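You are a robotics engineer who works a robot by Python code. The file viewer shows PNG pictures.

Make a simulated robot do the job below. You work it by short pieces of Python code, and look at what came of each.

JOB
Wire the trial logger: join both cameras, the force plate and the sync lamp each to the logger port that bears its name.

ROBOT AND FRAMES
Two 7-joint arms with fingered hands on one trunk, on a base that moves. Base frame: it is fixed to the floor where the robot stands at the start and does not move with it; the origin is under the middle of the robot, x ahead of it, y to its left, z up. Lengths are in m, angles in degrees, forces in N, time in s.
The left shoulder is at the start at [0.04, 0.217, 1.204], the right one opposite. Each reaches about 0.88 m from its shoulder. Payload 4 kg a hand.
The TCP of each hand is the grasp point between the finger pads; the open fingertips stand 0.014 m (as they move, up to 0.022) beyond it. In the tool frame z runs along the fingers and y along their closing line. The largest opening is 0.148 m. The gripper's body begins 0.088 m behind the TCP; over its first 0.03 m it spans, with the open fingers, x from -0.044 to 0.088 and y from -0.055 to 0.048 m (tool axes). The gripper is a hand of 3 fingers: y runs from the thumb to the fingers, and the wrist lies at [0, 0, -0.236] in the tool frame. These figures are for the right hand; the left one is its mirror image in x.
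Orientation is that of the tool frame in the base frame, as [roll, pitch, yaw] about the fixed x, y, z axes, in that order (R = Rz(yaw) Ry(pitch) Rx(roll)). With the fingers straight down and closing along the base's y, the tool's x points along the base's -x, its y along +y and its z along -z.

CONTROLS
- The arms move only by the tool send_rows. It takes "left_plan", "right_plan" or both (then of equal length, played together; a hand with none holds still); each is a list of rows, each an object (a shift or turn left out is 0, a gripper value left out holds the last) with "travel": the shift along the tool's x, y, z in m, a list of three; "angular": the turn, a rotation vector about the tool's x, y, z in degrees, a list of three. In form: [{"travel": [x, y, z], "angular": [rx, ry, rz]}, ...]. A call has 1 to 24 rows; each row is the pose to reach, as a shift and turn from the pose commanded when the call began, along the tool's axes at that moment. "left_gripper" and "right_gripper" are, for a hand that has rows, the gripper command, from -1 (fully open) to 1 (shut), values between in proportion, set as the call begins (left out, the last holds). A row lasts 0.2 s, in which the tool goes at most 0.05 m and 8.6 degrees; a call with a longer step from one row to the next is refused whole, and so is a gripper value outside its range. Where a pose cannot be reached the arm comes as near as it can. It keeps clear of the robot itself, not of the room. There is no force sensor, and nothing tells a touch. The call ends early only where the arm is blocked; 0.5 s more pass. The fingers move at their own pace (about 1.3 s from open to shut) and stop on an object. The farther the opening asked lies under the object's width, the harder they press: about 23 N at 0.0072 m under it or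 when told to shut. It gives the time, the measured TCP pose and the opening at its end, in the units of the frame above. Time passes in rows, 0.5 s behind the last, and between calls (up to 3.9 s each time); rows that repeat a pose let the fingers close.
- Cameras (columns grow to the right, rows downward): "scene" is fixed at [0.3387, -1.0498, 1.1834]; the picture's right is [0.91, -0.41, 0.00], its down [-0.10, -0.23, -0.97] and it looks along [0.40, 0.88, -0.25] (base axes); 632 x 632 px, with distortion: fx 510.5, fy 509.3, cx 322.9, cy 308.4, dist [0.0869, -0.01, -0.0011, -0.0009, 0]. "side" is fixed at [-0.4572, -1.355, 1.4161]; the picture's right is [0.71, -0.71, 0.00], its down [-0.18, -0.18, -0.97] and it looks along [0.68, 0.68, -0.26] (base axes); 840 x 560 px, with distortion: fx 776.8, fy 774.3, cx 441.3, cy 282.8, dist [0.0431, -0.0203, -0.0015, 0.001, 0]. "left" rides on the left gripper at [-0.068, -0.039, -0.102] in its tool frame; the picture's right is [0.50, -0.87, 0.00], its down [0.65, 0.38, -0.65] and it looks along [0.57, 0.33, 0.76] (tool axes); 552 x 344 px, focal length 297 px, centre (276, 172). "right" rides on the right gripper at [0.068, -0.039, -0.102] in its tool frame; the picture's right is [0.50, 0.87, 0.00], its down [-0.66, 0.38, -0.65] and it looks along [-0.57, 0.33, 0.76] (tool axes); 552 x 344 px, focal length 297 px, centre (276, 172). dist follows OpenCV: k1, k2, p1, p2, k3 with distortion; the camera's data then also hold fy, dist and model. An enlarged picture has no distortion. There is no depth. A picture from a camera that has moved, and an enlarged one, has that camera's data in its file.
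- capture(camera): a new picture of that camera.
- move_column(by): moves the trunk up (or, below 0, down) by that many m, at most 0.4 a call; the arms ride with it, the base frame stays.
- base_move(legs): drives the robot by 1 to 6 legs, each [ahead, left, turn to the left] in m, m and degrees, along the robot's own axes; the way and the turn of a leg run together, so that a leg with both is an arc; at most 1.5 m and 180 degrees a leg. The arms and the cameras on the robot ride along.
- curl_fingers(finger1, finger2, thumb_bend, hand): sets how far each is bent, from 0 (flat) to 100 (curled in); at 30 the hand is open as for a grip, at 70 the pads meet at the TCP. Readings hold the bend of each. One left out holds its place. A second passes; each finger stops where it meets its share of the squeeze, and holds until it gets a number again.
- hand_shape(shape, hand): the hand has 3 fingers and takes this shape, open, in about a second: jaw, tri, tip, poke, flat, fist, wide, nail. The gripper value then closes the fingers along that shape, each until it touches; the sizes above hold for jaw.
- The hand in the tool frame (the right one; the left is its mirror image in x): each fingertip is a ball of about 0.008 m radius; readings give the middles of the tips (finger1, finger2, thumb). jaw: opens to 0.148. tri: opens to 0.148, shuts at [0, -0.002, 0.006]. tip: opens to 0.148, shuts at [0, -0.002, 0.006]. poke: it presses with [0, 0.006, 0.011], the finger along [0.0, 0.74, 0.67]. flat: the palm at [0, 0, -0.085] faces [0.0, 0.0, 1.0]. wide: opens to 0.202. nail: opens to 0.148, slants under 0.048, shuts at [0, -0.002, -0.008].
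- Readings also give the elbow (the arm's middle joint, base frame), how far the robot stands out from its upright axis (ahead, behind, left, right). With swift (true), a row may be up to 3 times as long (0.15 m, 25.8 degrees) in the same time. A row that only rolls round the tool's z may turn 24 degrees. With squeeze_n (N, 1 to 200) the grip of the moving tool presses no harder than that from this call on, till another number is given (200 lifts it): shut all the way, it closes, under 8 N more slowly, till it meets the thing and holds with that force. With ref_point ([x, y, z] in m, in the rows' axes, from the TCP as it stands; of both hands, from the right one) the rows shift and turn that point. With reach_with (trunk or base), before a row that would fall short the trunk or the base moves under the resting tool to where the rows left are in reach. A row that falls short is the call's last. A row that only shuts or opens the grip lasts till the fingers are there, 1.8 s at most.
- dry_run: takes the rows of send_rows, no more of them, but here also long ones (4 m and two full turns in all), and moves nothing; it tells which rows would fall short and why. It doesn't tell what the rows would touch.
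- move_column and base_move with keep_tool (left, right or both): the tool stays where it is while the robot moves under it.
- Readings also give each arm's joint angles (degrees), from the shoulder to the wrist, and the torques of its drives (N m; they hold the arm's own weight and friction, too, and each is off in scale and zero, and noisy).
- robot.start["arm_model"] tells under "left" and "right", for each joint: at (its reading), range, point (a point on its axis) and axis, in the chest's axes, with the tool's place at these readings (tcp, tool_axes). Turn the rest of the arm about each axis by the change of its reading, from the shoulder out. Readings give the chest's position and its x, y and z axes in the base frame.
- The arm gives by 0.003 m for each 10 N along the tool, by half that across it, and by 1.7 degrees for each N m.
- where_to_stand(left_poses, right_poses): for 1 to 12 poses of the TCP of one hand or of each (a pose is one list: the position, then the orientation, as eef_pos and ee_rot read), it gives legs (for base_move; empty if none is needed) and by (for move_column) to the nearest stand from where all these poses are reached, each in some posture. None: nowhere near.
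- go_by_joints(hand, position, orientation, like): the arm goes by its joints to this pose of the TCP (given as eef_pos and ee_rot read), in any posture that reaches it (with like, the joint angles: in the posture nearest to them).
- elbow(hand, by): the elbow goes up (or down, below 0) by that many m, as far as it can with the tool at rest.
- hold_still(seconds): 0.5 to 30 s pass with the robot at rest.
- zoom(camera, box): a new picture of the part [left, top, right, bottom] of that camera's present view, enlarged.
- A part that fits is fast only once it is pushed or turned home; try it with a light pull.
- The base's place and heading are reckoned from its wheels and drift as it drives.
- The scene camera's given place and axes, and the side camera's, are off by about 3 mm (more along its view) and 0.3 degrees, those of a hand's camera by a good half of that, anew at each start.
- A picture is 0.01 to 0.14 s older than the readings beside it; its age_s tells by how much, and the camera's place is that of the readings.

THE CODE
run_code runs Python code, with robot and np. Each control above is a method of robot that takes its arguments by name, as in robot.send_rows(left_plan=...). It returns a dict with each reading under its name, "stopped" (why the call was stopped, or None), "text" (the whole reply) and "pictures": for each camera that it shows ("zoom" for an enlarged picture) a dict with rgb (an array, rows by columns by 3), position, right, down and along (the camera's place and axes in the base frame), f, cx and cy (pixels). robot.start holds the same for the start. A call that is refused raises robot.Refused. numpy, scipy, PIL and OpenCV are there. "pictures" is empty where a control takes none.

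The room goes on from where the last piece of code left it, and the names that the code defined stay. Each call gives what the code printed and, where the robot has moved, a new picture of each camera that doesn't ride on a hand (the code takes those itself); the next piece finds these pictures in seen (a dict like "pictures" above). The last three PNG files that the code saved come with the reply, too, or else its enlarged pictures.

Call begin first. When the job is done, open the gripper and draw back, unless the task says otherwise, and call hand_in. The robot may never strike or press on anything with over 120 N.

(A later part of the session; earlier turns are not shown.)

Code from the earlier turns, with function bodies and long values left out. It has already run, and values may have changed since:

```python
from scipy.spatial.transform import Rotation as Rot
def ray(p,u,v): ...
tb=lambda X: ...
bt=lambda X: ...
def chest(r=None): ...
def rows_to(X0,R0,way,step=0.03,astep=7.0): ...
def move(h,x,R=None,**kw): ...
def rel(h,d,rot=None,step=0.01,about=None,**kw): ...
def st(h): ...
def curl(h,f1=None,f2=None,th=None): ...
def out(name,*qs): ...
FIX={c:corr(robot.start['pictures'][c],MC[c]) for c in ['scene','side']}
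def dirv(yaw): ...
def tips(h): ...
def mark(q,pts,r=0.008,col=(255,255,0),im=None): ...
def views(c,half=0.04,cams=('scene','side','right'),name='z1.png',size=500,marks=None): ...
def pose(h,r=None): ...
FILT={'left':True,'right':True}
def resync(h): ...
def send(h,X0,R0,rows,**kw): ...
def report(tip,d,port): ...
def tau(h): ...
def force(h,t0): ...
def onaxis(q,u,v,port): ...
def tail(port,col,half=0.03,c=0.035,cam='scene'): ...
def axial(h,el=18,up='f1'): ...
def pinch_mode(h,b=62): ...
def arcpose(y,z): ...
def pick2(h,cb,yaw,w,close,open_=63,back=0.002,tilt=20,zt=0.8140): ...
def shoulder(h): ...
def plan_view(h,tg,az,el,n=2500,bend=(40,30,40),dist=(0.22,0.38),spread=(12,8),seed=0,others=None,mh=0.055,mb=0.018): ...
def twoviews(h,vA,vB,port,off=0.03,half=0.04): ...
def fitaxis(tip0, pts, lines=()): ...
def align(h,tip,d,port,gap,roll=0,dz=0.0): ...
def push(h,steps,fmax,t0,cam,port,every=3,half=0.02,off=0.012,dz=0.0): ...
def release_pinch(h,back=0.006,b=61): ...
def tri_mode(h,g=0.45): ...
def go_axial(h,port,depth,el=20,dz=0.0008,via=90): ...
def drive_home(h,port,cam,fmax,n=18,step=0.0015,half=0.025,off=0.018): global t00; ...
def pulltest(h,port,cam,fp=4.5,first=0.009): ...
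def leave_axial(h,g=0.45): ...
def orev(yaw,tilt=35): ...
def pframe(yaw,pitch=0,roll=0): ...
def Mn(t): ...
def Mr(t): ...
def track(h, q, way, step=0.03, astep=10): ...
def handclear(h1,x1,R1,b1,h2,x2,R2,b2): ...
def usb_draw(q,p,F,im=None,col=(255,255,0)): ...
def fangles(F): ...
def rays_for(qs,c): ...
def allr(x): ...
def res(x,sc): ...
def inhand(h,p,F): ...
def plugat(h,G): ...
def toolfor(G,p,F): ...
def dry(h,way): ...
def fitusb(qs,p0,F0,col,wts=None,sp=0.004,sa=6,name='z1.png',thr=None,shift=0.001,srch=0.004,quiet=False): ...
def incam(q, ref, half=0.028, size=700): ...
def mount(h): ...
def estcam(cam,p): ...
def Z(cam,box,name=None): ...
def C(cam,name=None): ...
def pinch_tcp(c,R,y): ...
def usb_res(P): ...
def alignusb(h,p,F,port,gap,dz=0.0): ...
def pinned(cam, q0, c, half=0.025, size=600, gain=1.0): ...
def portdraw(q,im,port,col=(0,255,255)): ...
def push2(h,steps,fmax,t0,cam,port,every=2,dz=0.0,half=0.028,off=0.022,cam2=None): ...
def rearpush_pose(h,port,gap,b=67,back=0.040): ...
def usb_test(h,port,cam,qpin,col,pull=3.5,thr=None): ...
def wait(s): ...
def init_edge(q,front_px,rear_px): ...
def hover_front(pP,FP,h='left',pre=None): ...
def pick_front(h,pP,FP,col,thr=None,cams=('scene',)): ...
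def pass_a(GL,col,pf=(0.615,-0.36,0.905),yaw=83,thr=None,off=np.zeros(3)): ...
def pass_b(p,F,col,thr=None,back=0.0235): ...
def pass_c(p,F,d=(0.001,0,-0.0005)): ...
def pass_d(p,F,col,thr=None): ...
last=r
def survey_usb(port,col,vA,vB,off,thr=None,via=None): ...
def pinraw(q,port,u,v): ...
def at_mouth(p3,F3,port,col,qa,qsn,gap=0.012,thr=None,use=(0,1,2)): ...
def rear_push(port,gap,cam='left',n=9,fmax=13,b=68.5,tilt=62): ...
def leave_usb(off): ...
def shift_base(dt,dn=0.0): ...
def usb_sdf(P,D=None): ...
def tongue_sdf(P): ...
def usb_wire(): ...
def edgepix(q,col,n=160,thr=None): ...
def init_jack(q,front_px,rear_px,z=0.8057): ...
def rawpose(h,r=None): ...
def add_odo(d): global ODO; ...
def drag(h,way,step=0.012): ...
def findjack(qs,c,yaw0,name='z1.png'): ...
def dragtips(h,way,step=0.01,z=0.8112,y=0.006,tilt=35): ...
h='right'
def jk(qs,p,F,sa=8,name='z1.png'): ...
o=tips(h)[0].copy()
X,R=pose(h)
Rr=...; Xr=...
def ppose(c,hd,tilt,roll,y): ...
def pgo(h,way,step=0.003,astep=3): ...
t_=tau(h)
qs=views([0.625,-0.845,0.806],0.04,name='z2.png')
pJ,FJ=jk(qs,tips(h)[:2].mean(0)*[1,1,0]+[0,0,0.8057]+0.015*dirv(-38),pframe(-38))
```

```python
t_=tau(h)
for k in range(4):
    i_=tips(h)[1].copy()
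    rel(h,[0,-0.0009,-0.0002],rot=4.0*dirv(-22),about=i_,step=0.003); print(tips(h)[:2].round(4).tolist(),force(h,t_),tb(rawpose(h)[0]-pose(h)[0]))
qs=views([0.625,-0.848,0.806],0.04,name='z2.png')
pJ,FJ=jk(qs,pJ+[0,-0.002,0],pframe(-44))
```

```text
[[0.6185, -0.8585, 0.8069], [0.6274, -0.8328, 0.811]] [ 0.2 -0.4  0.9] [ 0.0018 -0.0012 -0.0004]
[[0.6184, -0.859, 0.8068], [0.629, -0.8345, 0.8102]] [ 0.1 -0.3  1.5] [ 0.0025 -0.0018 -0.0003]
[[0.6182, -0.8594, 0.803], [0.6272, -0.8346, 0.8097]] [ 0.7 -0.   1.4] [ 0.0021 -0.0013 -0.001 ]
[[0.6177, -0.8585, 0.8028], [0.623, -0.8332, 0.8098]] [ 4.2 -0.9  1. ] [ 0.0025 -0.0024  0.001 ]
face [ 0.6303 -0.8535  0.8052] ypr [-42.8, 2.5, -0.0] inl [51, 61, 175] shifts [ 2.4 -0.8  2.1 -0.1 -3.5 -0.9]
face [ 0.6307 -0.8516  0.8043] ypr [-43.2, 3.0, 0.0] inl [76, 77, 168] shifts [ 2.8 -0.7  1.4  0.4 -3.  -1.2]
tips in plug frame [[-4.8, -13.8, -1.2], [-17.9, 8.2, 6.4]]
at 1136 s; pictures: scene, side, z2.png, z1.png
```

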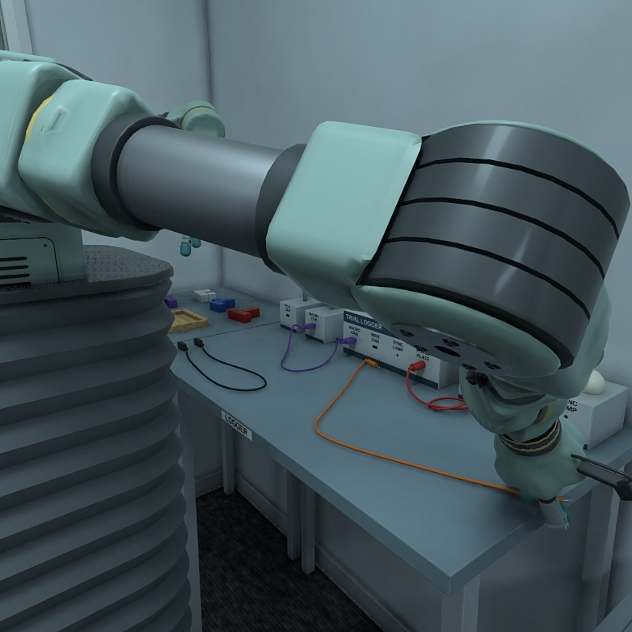

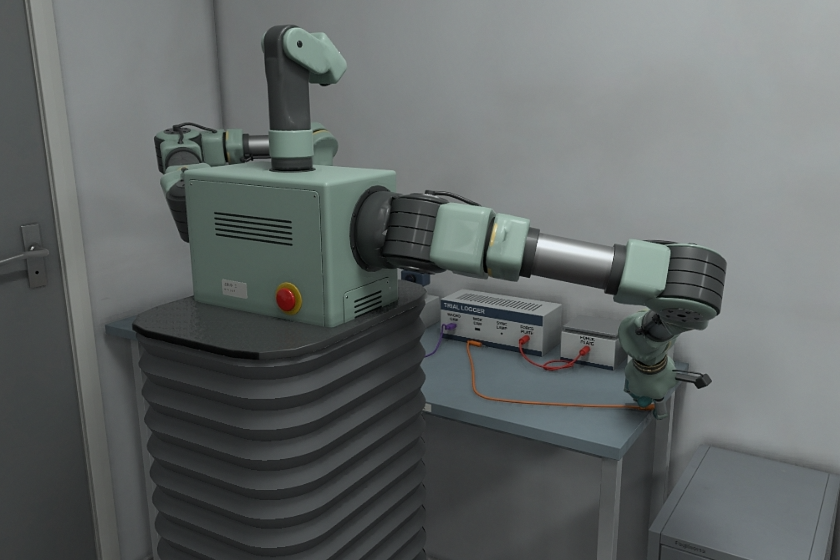

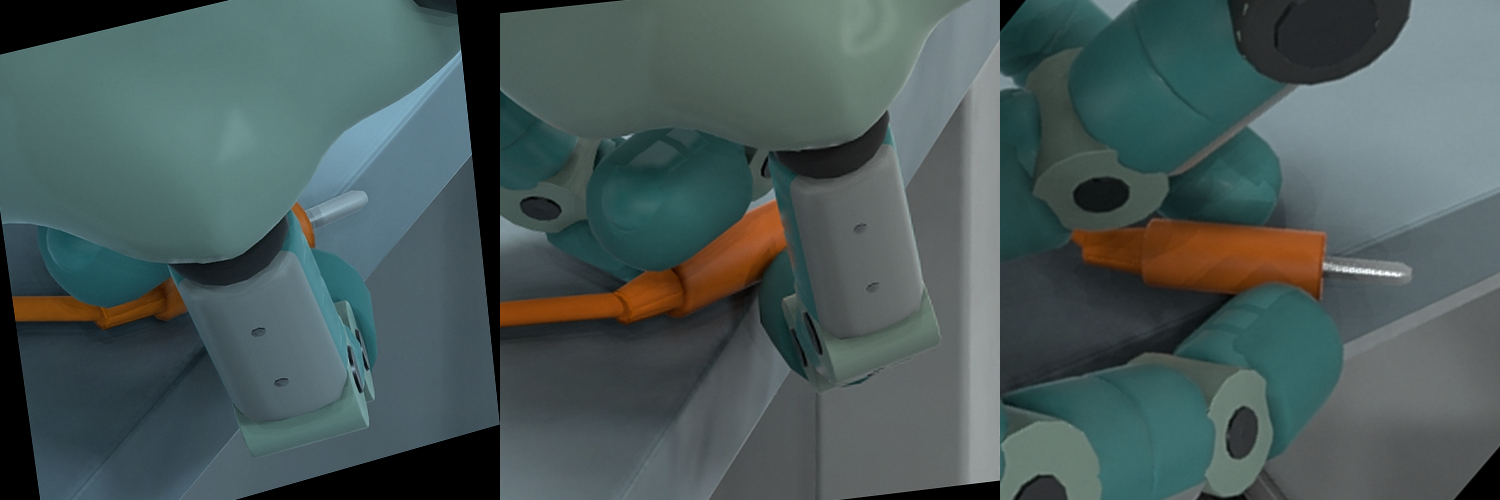

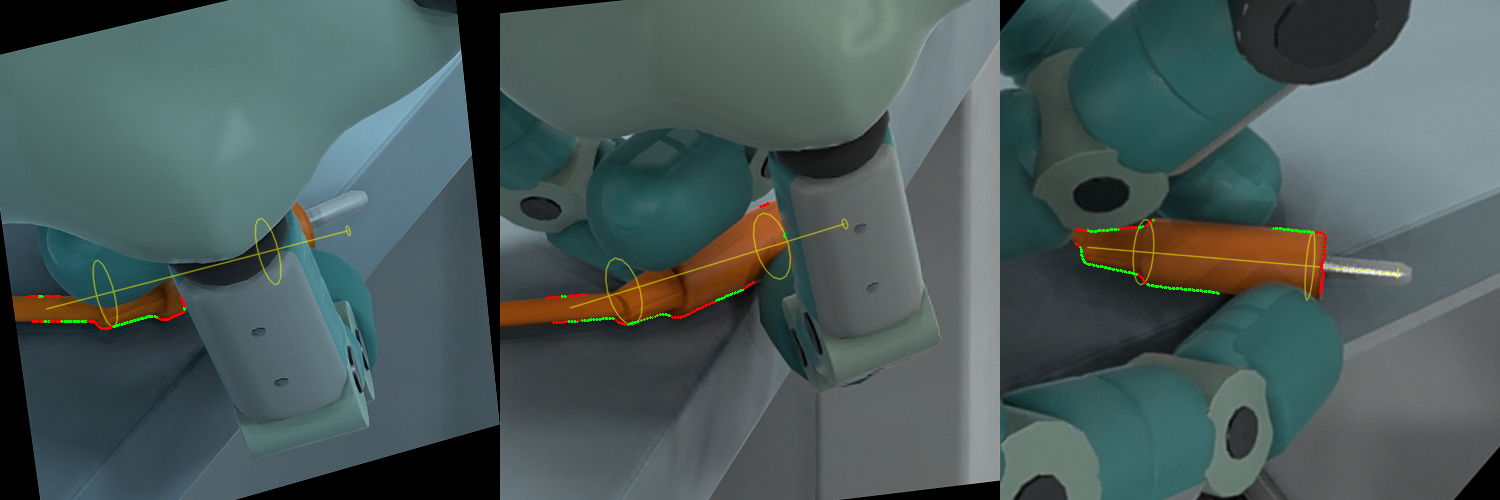

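```python
print(last['right_fingertips'],last['right_bend'])
Xc,Rc=pose(h); Xr,Rr=rawpose(h); print(tb(Xr-Xc),np.degrees(Rot.from_matrix(Rc.T@Rr).as_rotvec()))
resync(h)
qs=views([0.625,-0.848,0.806],0.04,name='z2.png')
tp,d=fitaxis([0.645,-0.86,0.81],[(qs[0],(367,198),0,0.0003),(qs[0],(107,317),0.052,0.0005),(qs[1],(122,307),0.052,0.0005),(qs[1],(175,288),0.042,0.001)])
print(tp,d)
pJ,FJ=jk(qs,tp-0.014*d,pframe(np.degrees(np.arctan2(d[1],d[0])),np.degrees(np.arcsin(d[2]))),sa=4)
```

```text
[[0.0116, 0.0082, 0.0041], [-0.0148, 0.0125, 0.0039], [0.0004, 0.0282, -0.0389]] [67.0, 65.0, 100.0]
[ 0.0025 -0.0024  0.001 ] [0.2555 0.1389 0.0465]
res [ 0.1 -0.  -1.  -1.1  1.4  1.  -0.8  0.1]
[ 0.6461 -0.8592  0.8071] [ 0.8736 -0.4836  0.0552]
face [ 0.6426 -0.8464  0.8007] ypr [-35.6, 2.0, 0.3] inl [15, 122, 78] shifts [ 0.2  0.5  1.1  0.7 -0.7 -1.7]
face [ 0.6418 -0.8438  0.799 ] ypr [-38.2, 2.4, 0.4] inl [42, 162, 87] shifts [ 1.9 -0.   0.1  1.6 -1.4 -2. ]
tips in plug frame [[-6.1, -26.7, 5.3], [-17.3, -3.5, 12.5]]
at 1140 s; pictures: z2.png, z1.png
```

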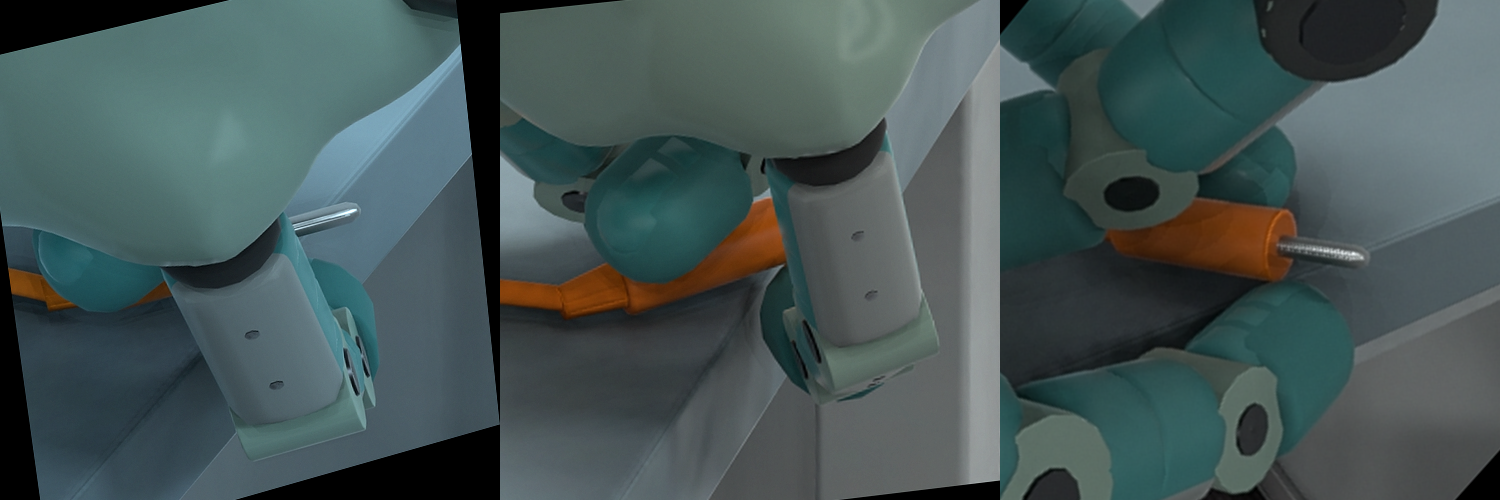

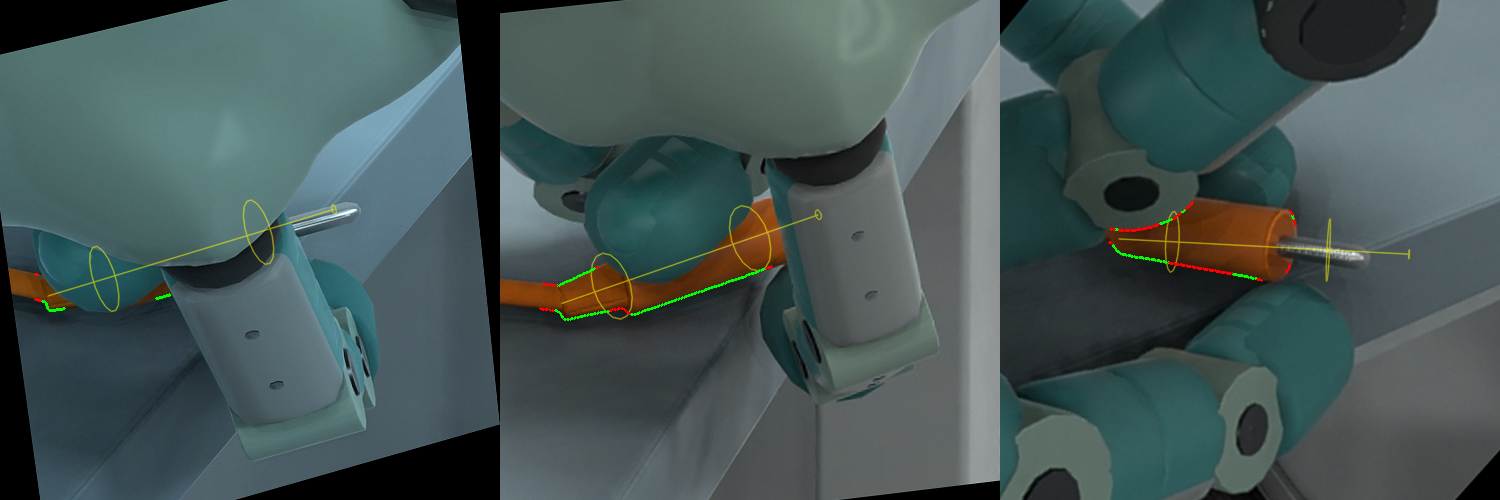

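```python
tp,d=fitaxis([0.635,-0.86,0.81],[(qs[0],(360,210),0,0.0003),(qs[0],(48,295),0.052,0.0005),(qs[1],(65,301),0.052,0.0005),(qs[2],(368,259),0,0.0005),(qs[2],(283,245),0.014,0.0005)])
print(tp,d)
pJ,FJ=jk(qs,tp-0.014*d,pframe(np.degrees(np.arctan2(d[1],d[0])),np.degrees(np.arcsin(d[2]))),sa=3)
print(tips(h),last['right_fingertips'],force(h,t_))
```

```text
res [ 0.3  1.1  0.8 -0.3 -0.3  0.3  0.2 -1.8 -0.6 -0.1]
[ 0.6381 -0.8615  0.8094] [ 0.66   -0.7416  0.1203]
face [ 0.6278 -0.8508  0.8083] ypr [-53.5, 10.1, 0.8] inl [30, 173, 125] shifts [ 1.4 -0.2 -0.2  0.  -1.4 -0.2]
face [ 0.6282 -0.8495  0.8074] ypr [-55.7, 11.2, 1.2] inl [41, 172, 131] shifts [ 2.5 -0.5 -1.   0.5 -1.7 -0.5]
tips in plug frame [[4.1, -13.1, -4.1], [-12.1, 5.7, 5.8]]
[[ 0.6203 -0.8609  0.8039]
 [ 0.6255 -0.8356  0.8108]
 [ 0.5829 -0.845   0.8308]] [[0.0116, 0.0082, 0.0041], [-0.0148, 0.0125, 0.0039], [0.0004, 0.0282, -0.0389]] [ 4.2 -0.9  1. ]
at 1140 s; pictures: z1.png
```

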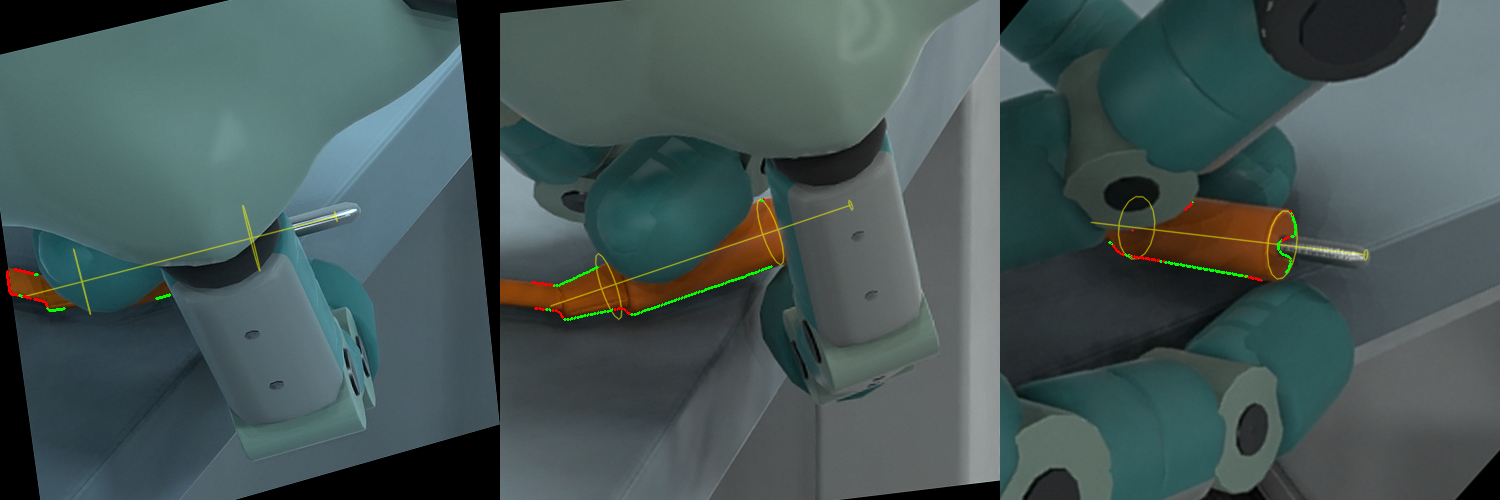

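```python
wait(0.5); Xc,Rc=pose(h); Xr,Rr=rawpose(h); print(tb(Xr-Xc),np.degrees(Rot.from_matrix(Rc.T@Rr).as_rotvec())); resync(h)
print(tips(h),last['right_fingertips'],last['right_bend'],force(h,t_))
qs=views([0.625,-0.848,0.806],0.04,name='z2.png',marks=tips(h)[:2])
out('z1.png',*[mark(q,tips(h)[:2],0.008) for q in qs])
```

```text
[-0.0022  0.0021 -0.0018] [-0.134  -0.0522 -0.0782]
[[ 0.6193 -0.8609  0.7996]
 [ 0.6273 -0.8398  0.8097]
 [ 0.5817 -0.843   0.8292]] [[0.0139, 0.0077, 0.0066], [-0.0107, 0.0064, 0.0053], [0.0001, 0.0275, -0.0384]] [66.0, 68.0, 100.0] [ 2.7 -0.1 -1.6]
at 1143 s; pictures: scene, side, z2.png, z1.png
```

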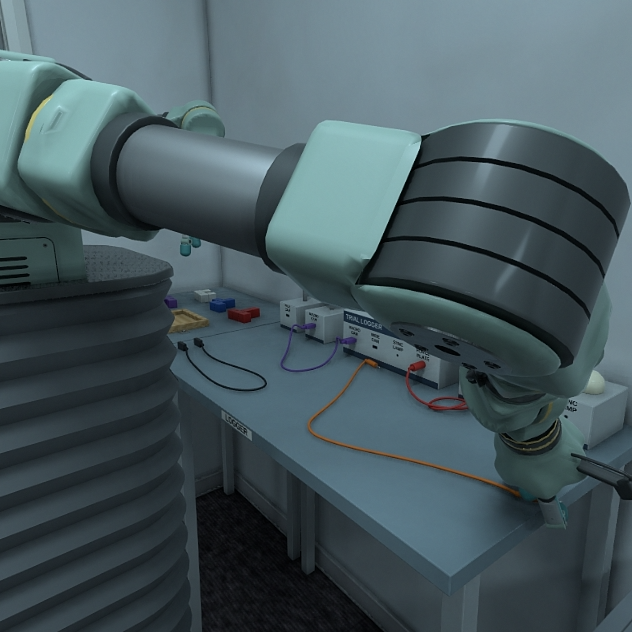

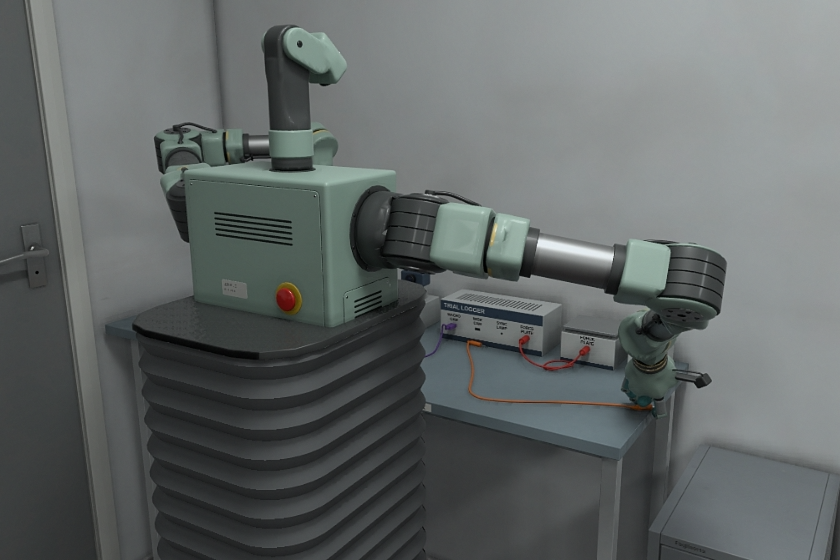

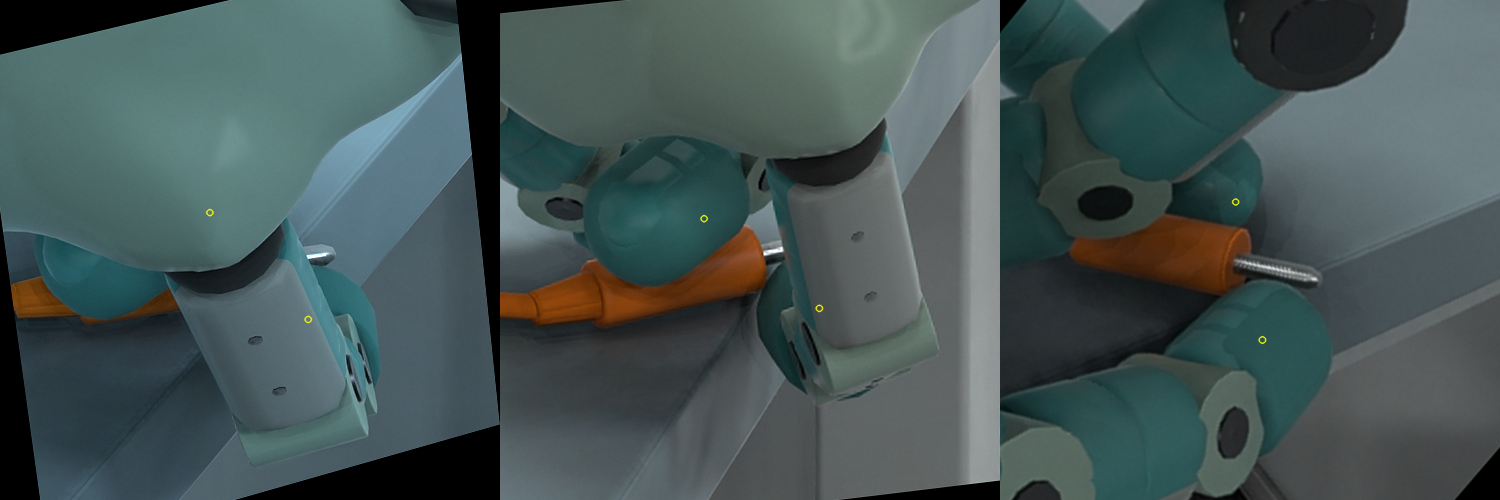

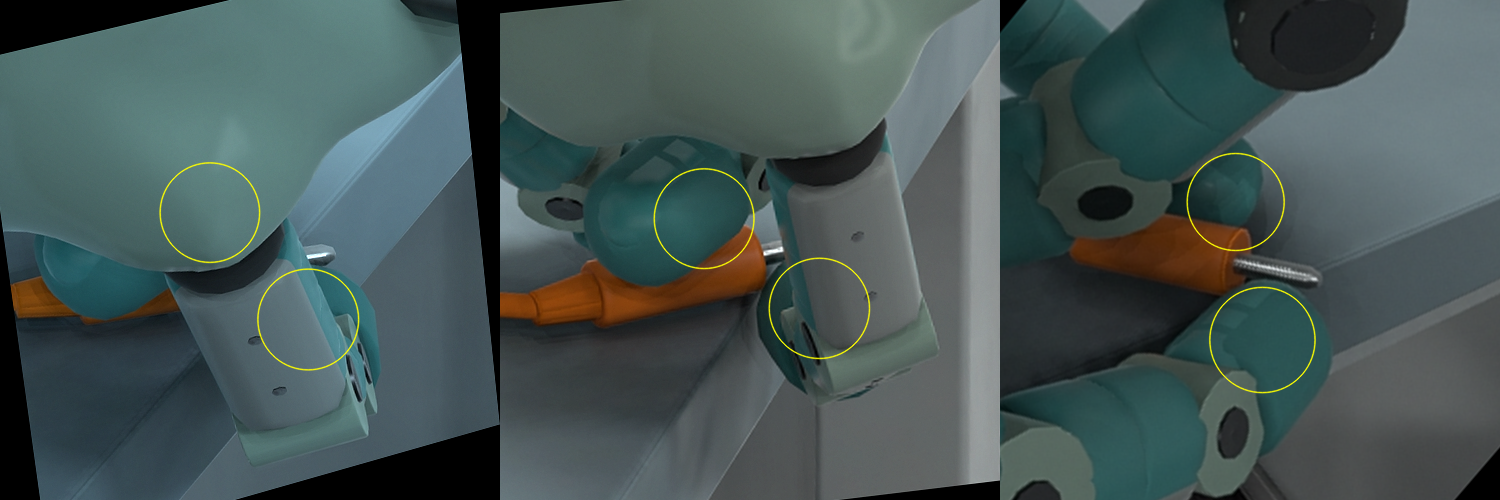

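```python
rel(h,[0,-0.002,0.0005],step=0.002); curl(h,58,60); rel(h,[0.001,-0.002,0.012],step=0.004); FILT[h]=True; rel(h,[0,0,0.025],step=0.008)
move(h,[0.60,-0.80,0.875],orev(-60,20),step=0.01,astep=4); st(h)
qs=views([0.615,-0.835,0.806],0.05,name='z2.png')
pJ,FJ=findjack(qs,np.array([0.615,-0.835,0.806]),-60)
for px in ((710,447),(650,528),(840,478)):
    o,d=ray(FIX['side'],*px); o,d=tb(o),tb(d); print([(o+d*(z-o[2])/d[2]).round(3) for z in (0.5,0.6,0.7)])
print({k:last[k] for k in last if 'stand' in k or 'out' in k})
```

```text
right tb [ 0.6003 -0.8     0.8752] yaw 120.1 tilt -20.0 roll -0.0 q [90, 56, -109, 107, 94, -96, -34] bend [57.0, 60.0, 99.0] tips [[0.0279, 0.0151, 0.0067], [-0.0232, 0.0124, 0.0061], [0.0001, 0.0284, -0.0392]]
plug [ 0.6075 -0.8326  0.8057] yaw -61.5 width 27.9 len 66.7
[ 0.6075 -0.8326  0.8057] -61.5
face [ 0.6168 -0.8502  0.8061] ypr [-59.2, -0.0, 0.0] inl [78, 100, 78] shifts [ 0.1  0.1 -0.3 -0.1 -0.1 -0.2]
[array([ 1.147, -0.869,  0.5  ]), array([ 0.938, -0.906,  0.6  ]), array([ 0.728, -0.943,  0.7  ])]
[array([ 0.701, -0.844,  0.5  ]), array([ 0.54 , -0.883,  0.6  ]), array([ 0.379, -0.923,  0.7  ])]
[array([ 1.141, -1.164,  0.5  ]), array([ 0.932, -1.168,  0.6  ]), array([ 0.723, -1.173,  0.7  ])]
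{"right joints allow a turn about the tool's z of": [200.0, -130.0], 'stands out': [0.557, 0.276, 0.578, 0.58]}
at 1153 s; pictures: scene, side, z2.png, z1.png
```

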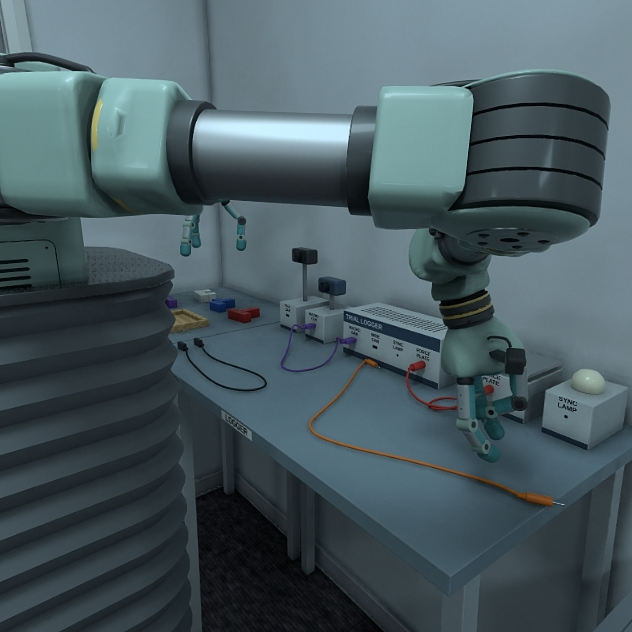

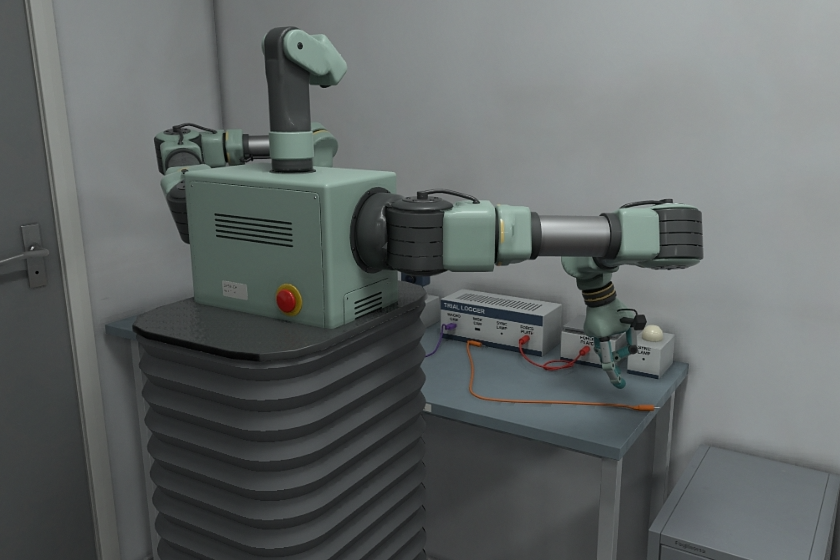

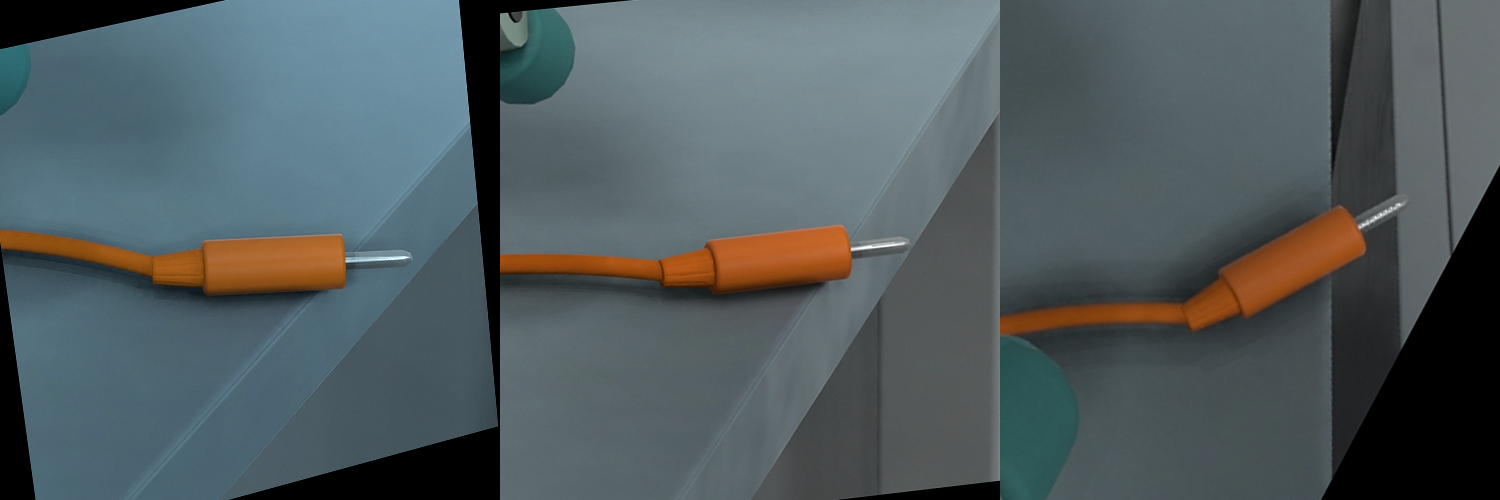

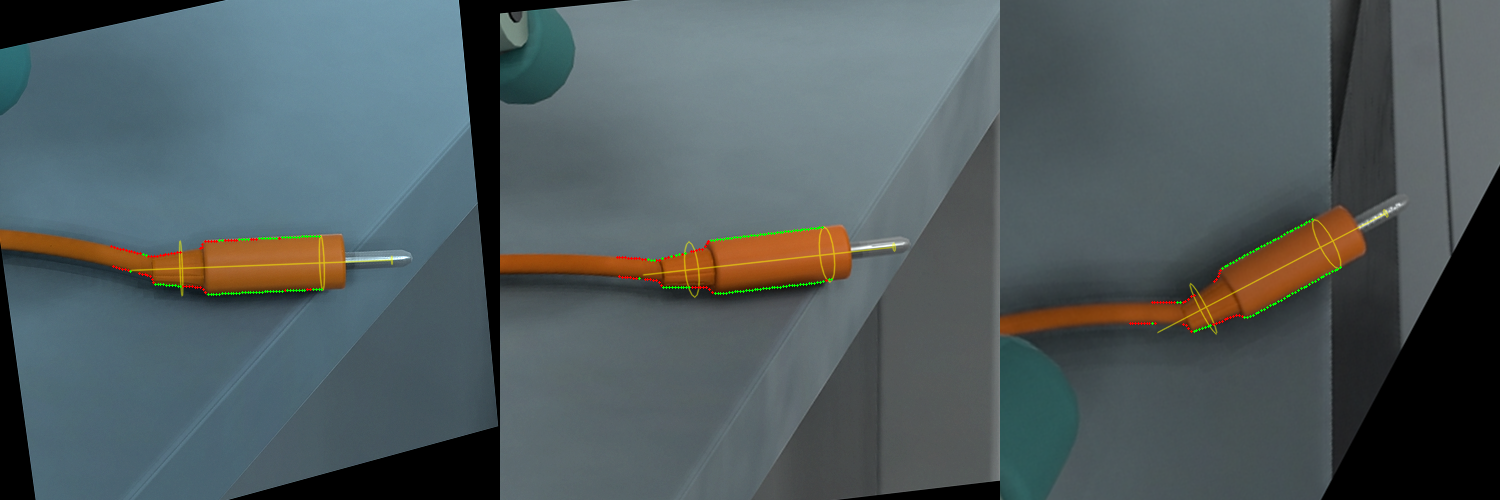

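```python
pJ,FJ=fitusb(qs,pJ+0.0045*dirv(-59),pframe(-59),'orange',shift=0.0005,sa=4)
c=pJ-0.016*dirv(-59)
curl(h,63,63)
x,R=ppose([c[0],c[1],0.8112],-59,30,0,0.0085)
move(h,x+[0,0,0.016],R,step=0.01,astep=4); move(h,x,R,step=0.004); FILT[h]=False
curl(h,67.6,67.6); print(tips(h)[:2])
pgo(h,[ppose([c[0]-0.002,c[1]+0.025,0.8112],-66,30,0,0.0073),ppose([c[0]-0.003,c[1]+0.055,0.8112],-72,30,0,0.0073)],step=0.006)
curl(h,62,62); FILT[h]=True; rel(h,[0,0,0.04],step=0.008)
qs=views([0.607,-0.785,0.806],0.06,name='z2.png')
```

```text
face [ 0.6191 -0.8542  0.8065] ypr [-58.7, 0.2, -0.0] inl [138, 140, 116] shifts [ 0.5 -0.1  0.7 -0.4 -1.2  0.5]
[[ 0.6012 -0.848   0.8126]
 [ 0.6219 -0.8356  0.8126]]
at 1167 s; pictures: scene, side, z1.png, z2.png
```

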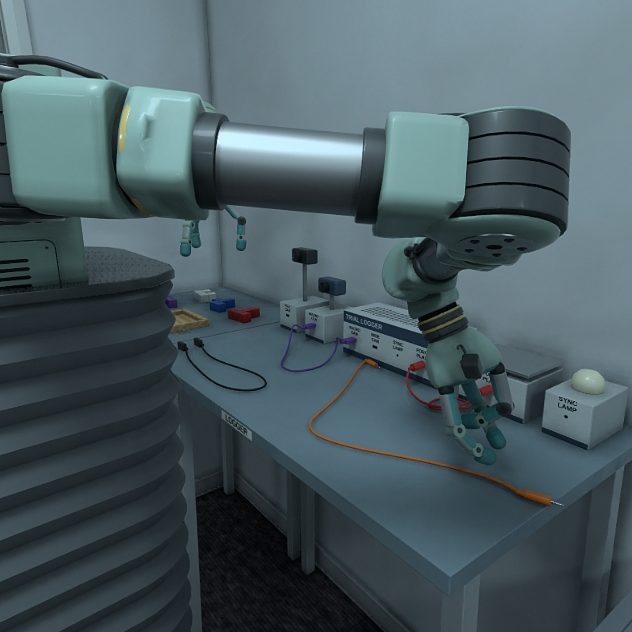

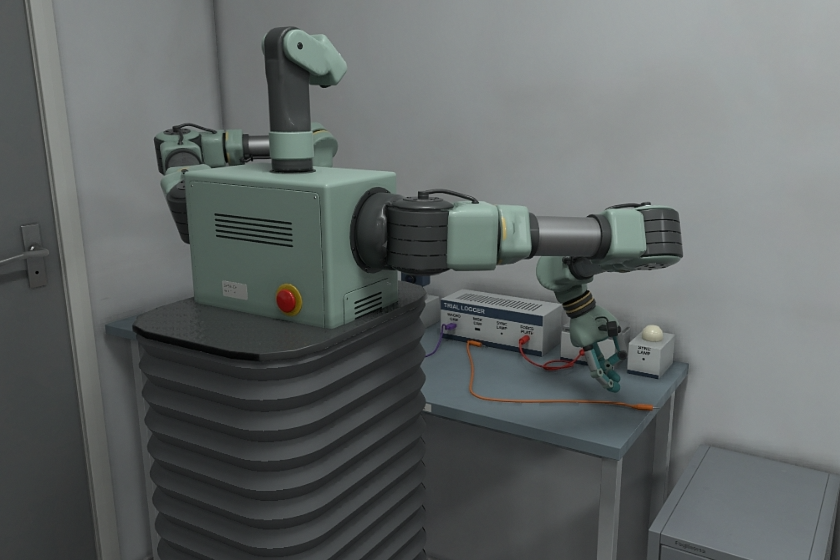

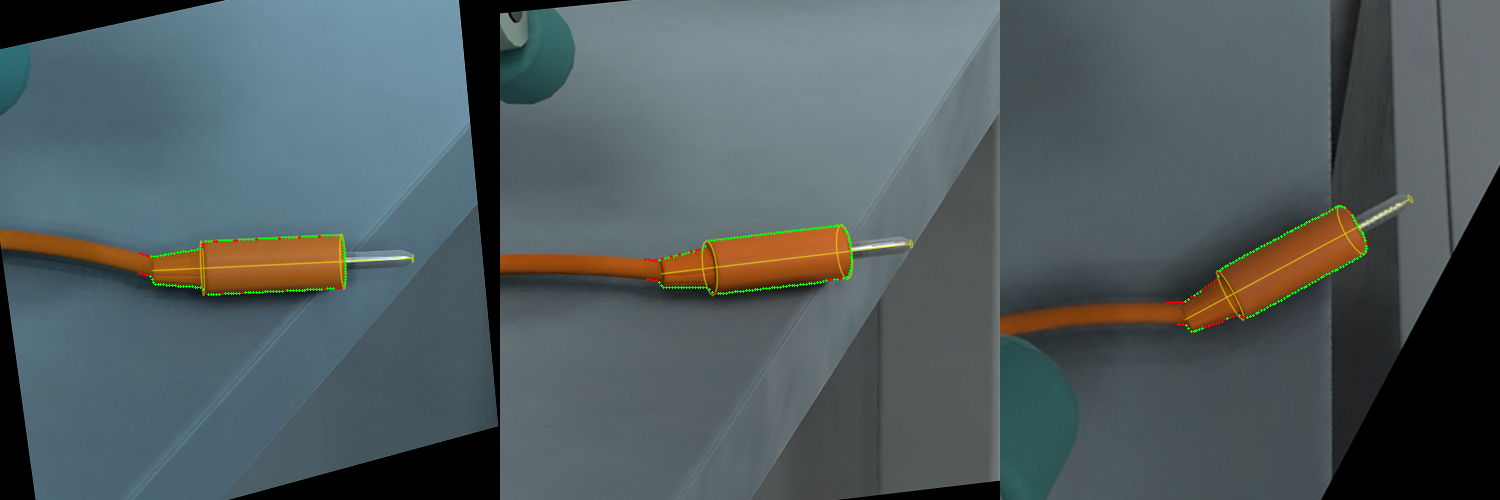

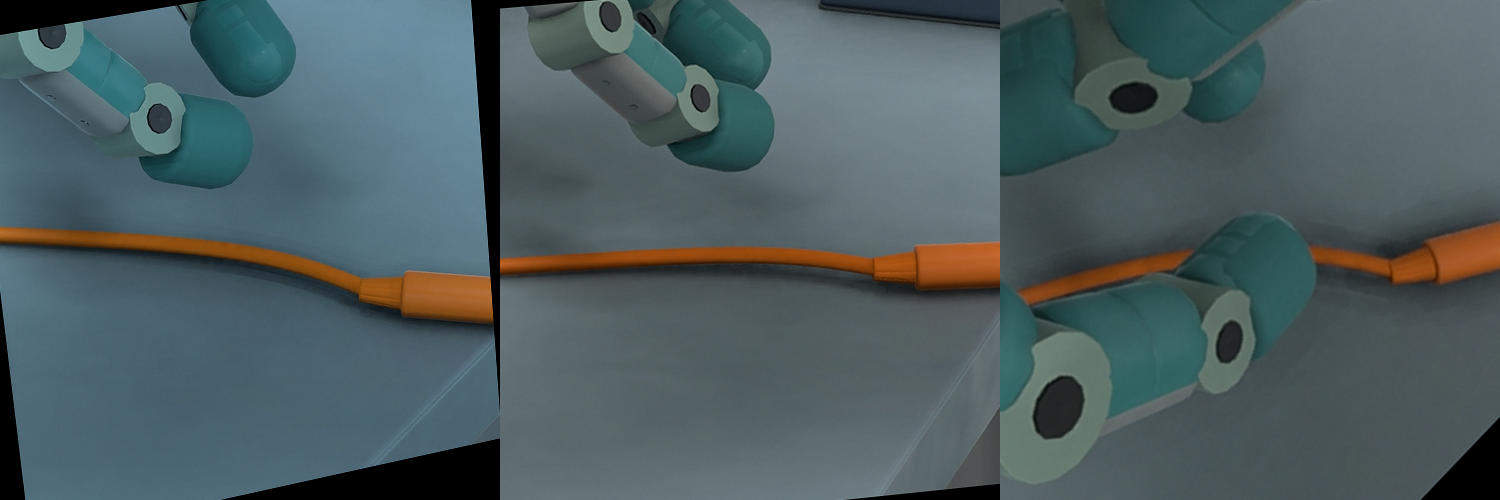

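```python
qs=views([0.612,-0.843,0.806],0.05,name='z2.png')
pJ,FJ=fitusb(qs,pJ,FJ,'orange',shift=0.0005,sa=4); hd=fangles(FJ)[0]
c=pJ+0.011*dirv(hd)
x,R=ppose([c[0],c[1],0.8112],hd,5,0,0.006)
move(h,x+[0,0,0.025],R,step=0.015,astep=4); curl(h,68,68); move(h,x,R,step=0.004); FILT[h]=False; print(tips(h)[:2])
c1=c-0.022*dirv(hd-5); c2=c1-0.022*dirv(hd-15)
pgo(h,[ppose([c1[0],c1[1],0.8112],hd-4,5,0,0.006)],step=0.004)
qs=views([0.607,-0.825,0.806],0.05,name='z2.png')
```

```text
face [ 0.6184 -0.8524  0.8067] ypr [-67.5, -0.2, 0.0] inl [154, 170, 133] shifts [ 0.3 -0.2  0.6 -0.5 -0.5  1. ]
[[ 0.6123 -0.8665  0.8103]
 [ 0.6318 -0.8582  0.8107]]
at 1174 s; pictures: scene, side, z1.png, z2.png
```

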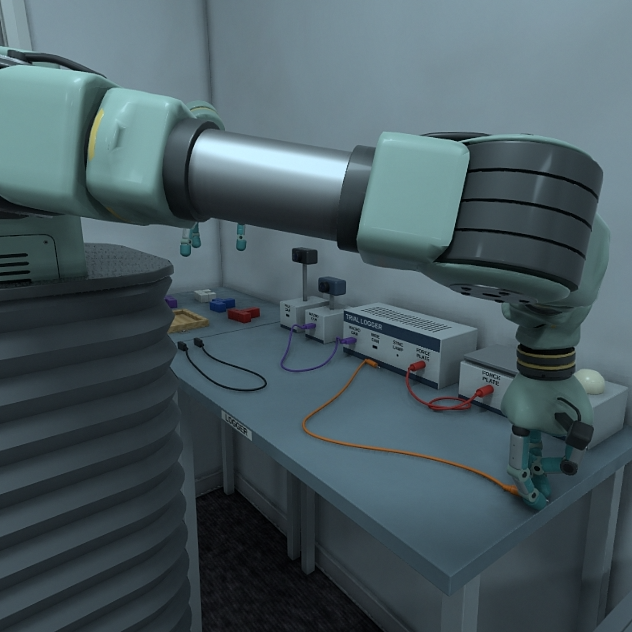

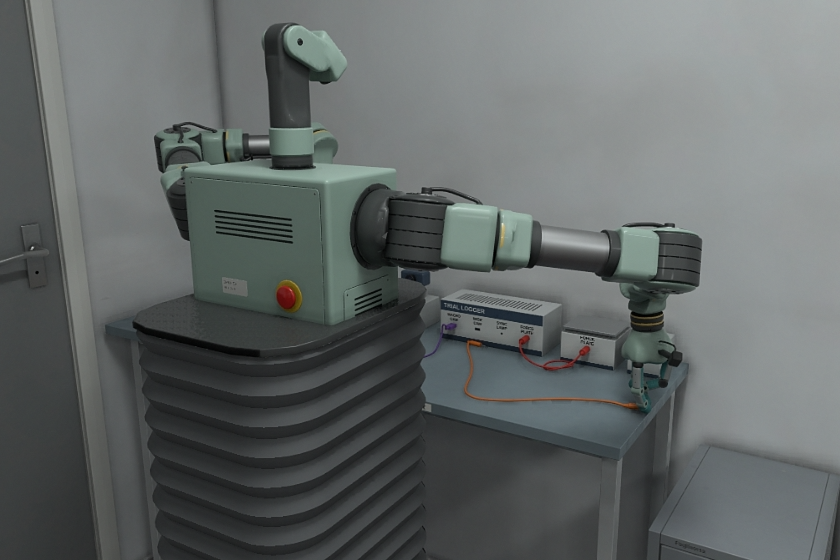

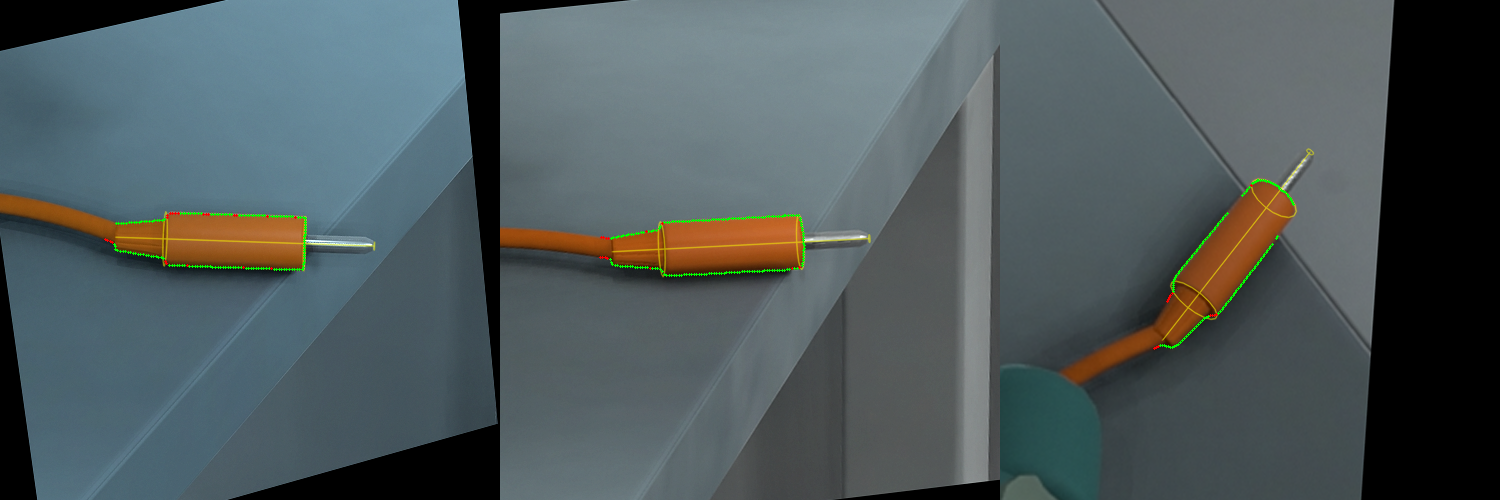

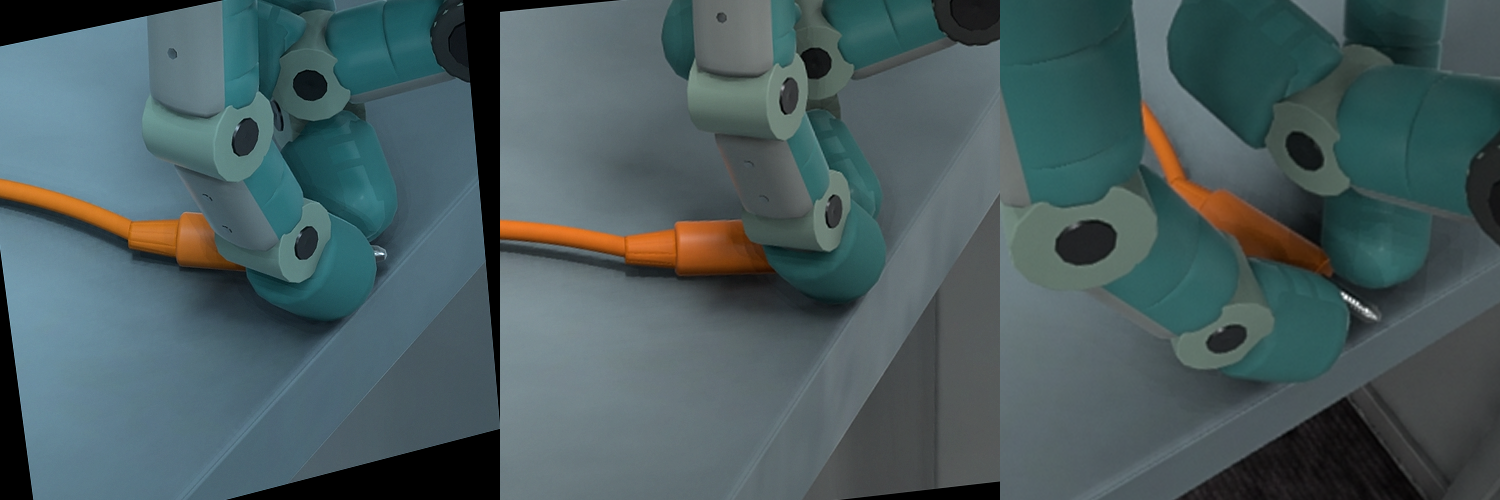

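```python
c2=c1-0.025*dirv(hd-3)
pgo(h,[ppose([c2[0],c2[1],0.8112],hd-3,5,0,0.006)],step=0.004)
curl(h,64,64); FILT[h]=True; rel(h,0.006*dirv(hd)+[0,0,0.015],step=0.005); rel(h,[0,-0.01,0.05],step=0.015)
qs=views([0.60,-0.80,0.806],0.05,name='z2.png')
pJ,FJ=jk(qs,np.r_[(c2-0.004*dirv(hd))[:2],0.8057],pframe(hd)); print(tb(chest()[0]))
```

```text
face [ 0.6049 -0.8129  0.806 ] ypr [-77.1, -0.3, -0.0] inl [135, 161, 0] shifts [-0.1  0.2  0.2 -0.2  0.   0. ]
face [ 0.6049 -0.8129  0.806 ] ypr [-77.4, -0.2, 0.6] inl [133, 161, 0] shifts [-0.1  0.1  0.2 -0.2  0.   0. ]
tips in plug frame [[20.1, -14.7, 70.1], [17.1, 17.2, 70.1]]
[ 0.1072 -0.4158  1.2066]
at 1180 s; pictures: scene, side, z2.png, z1.png
```

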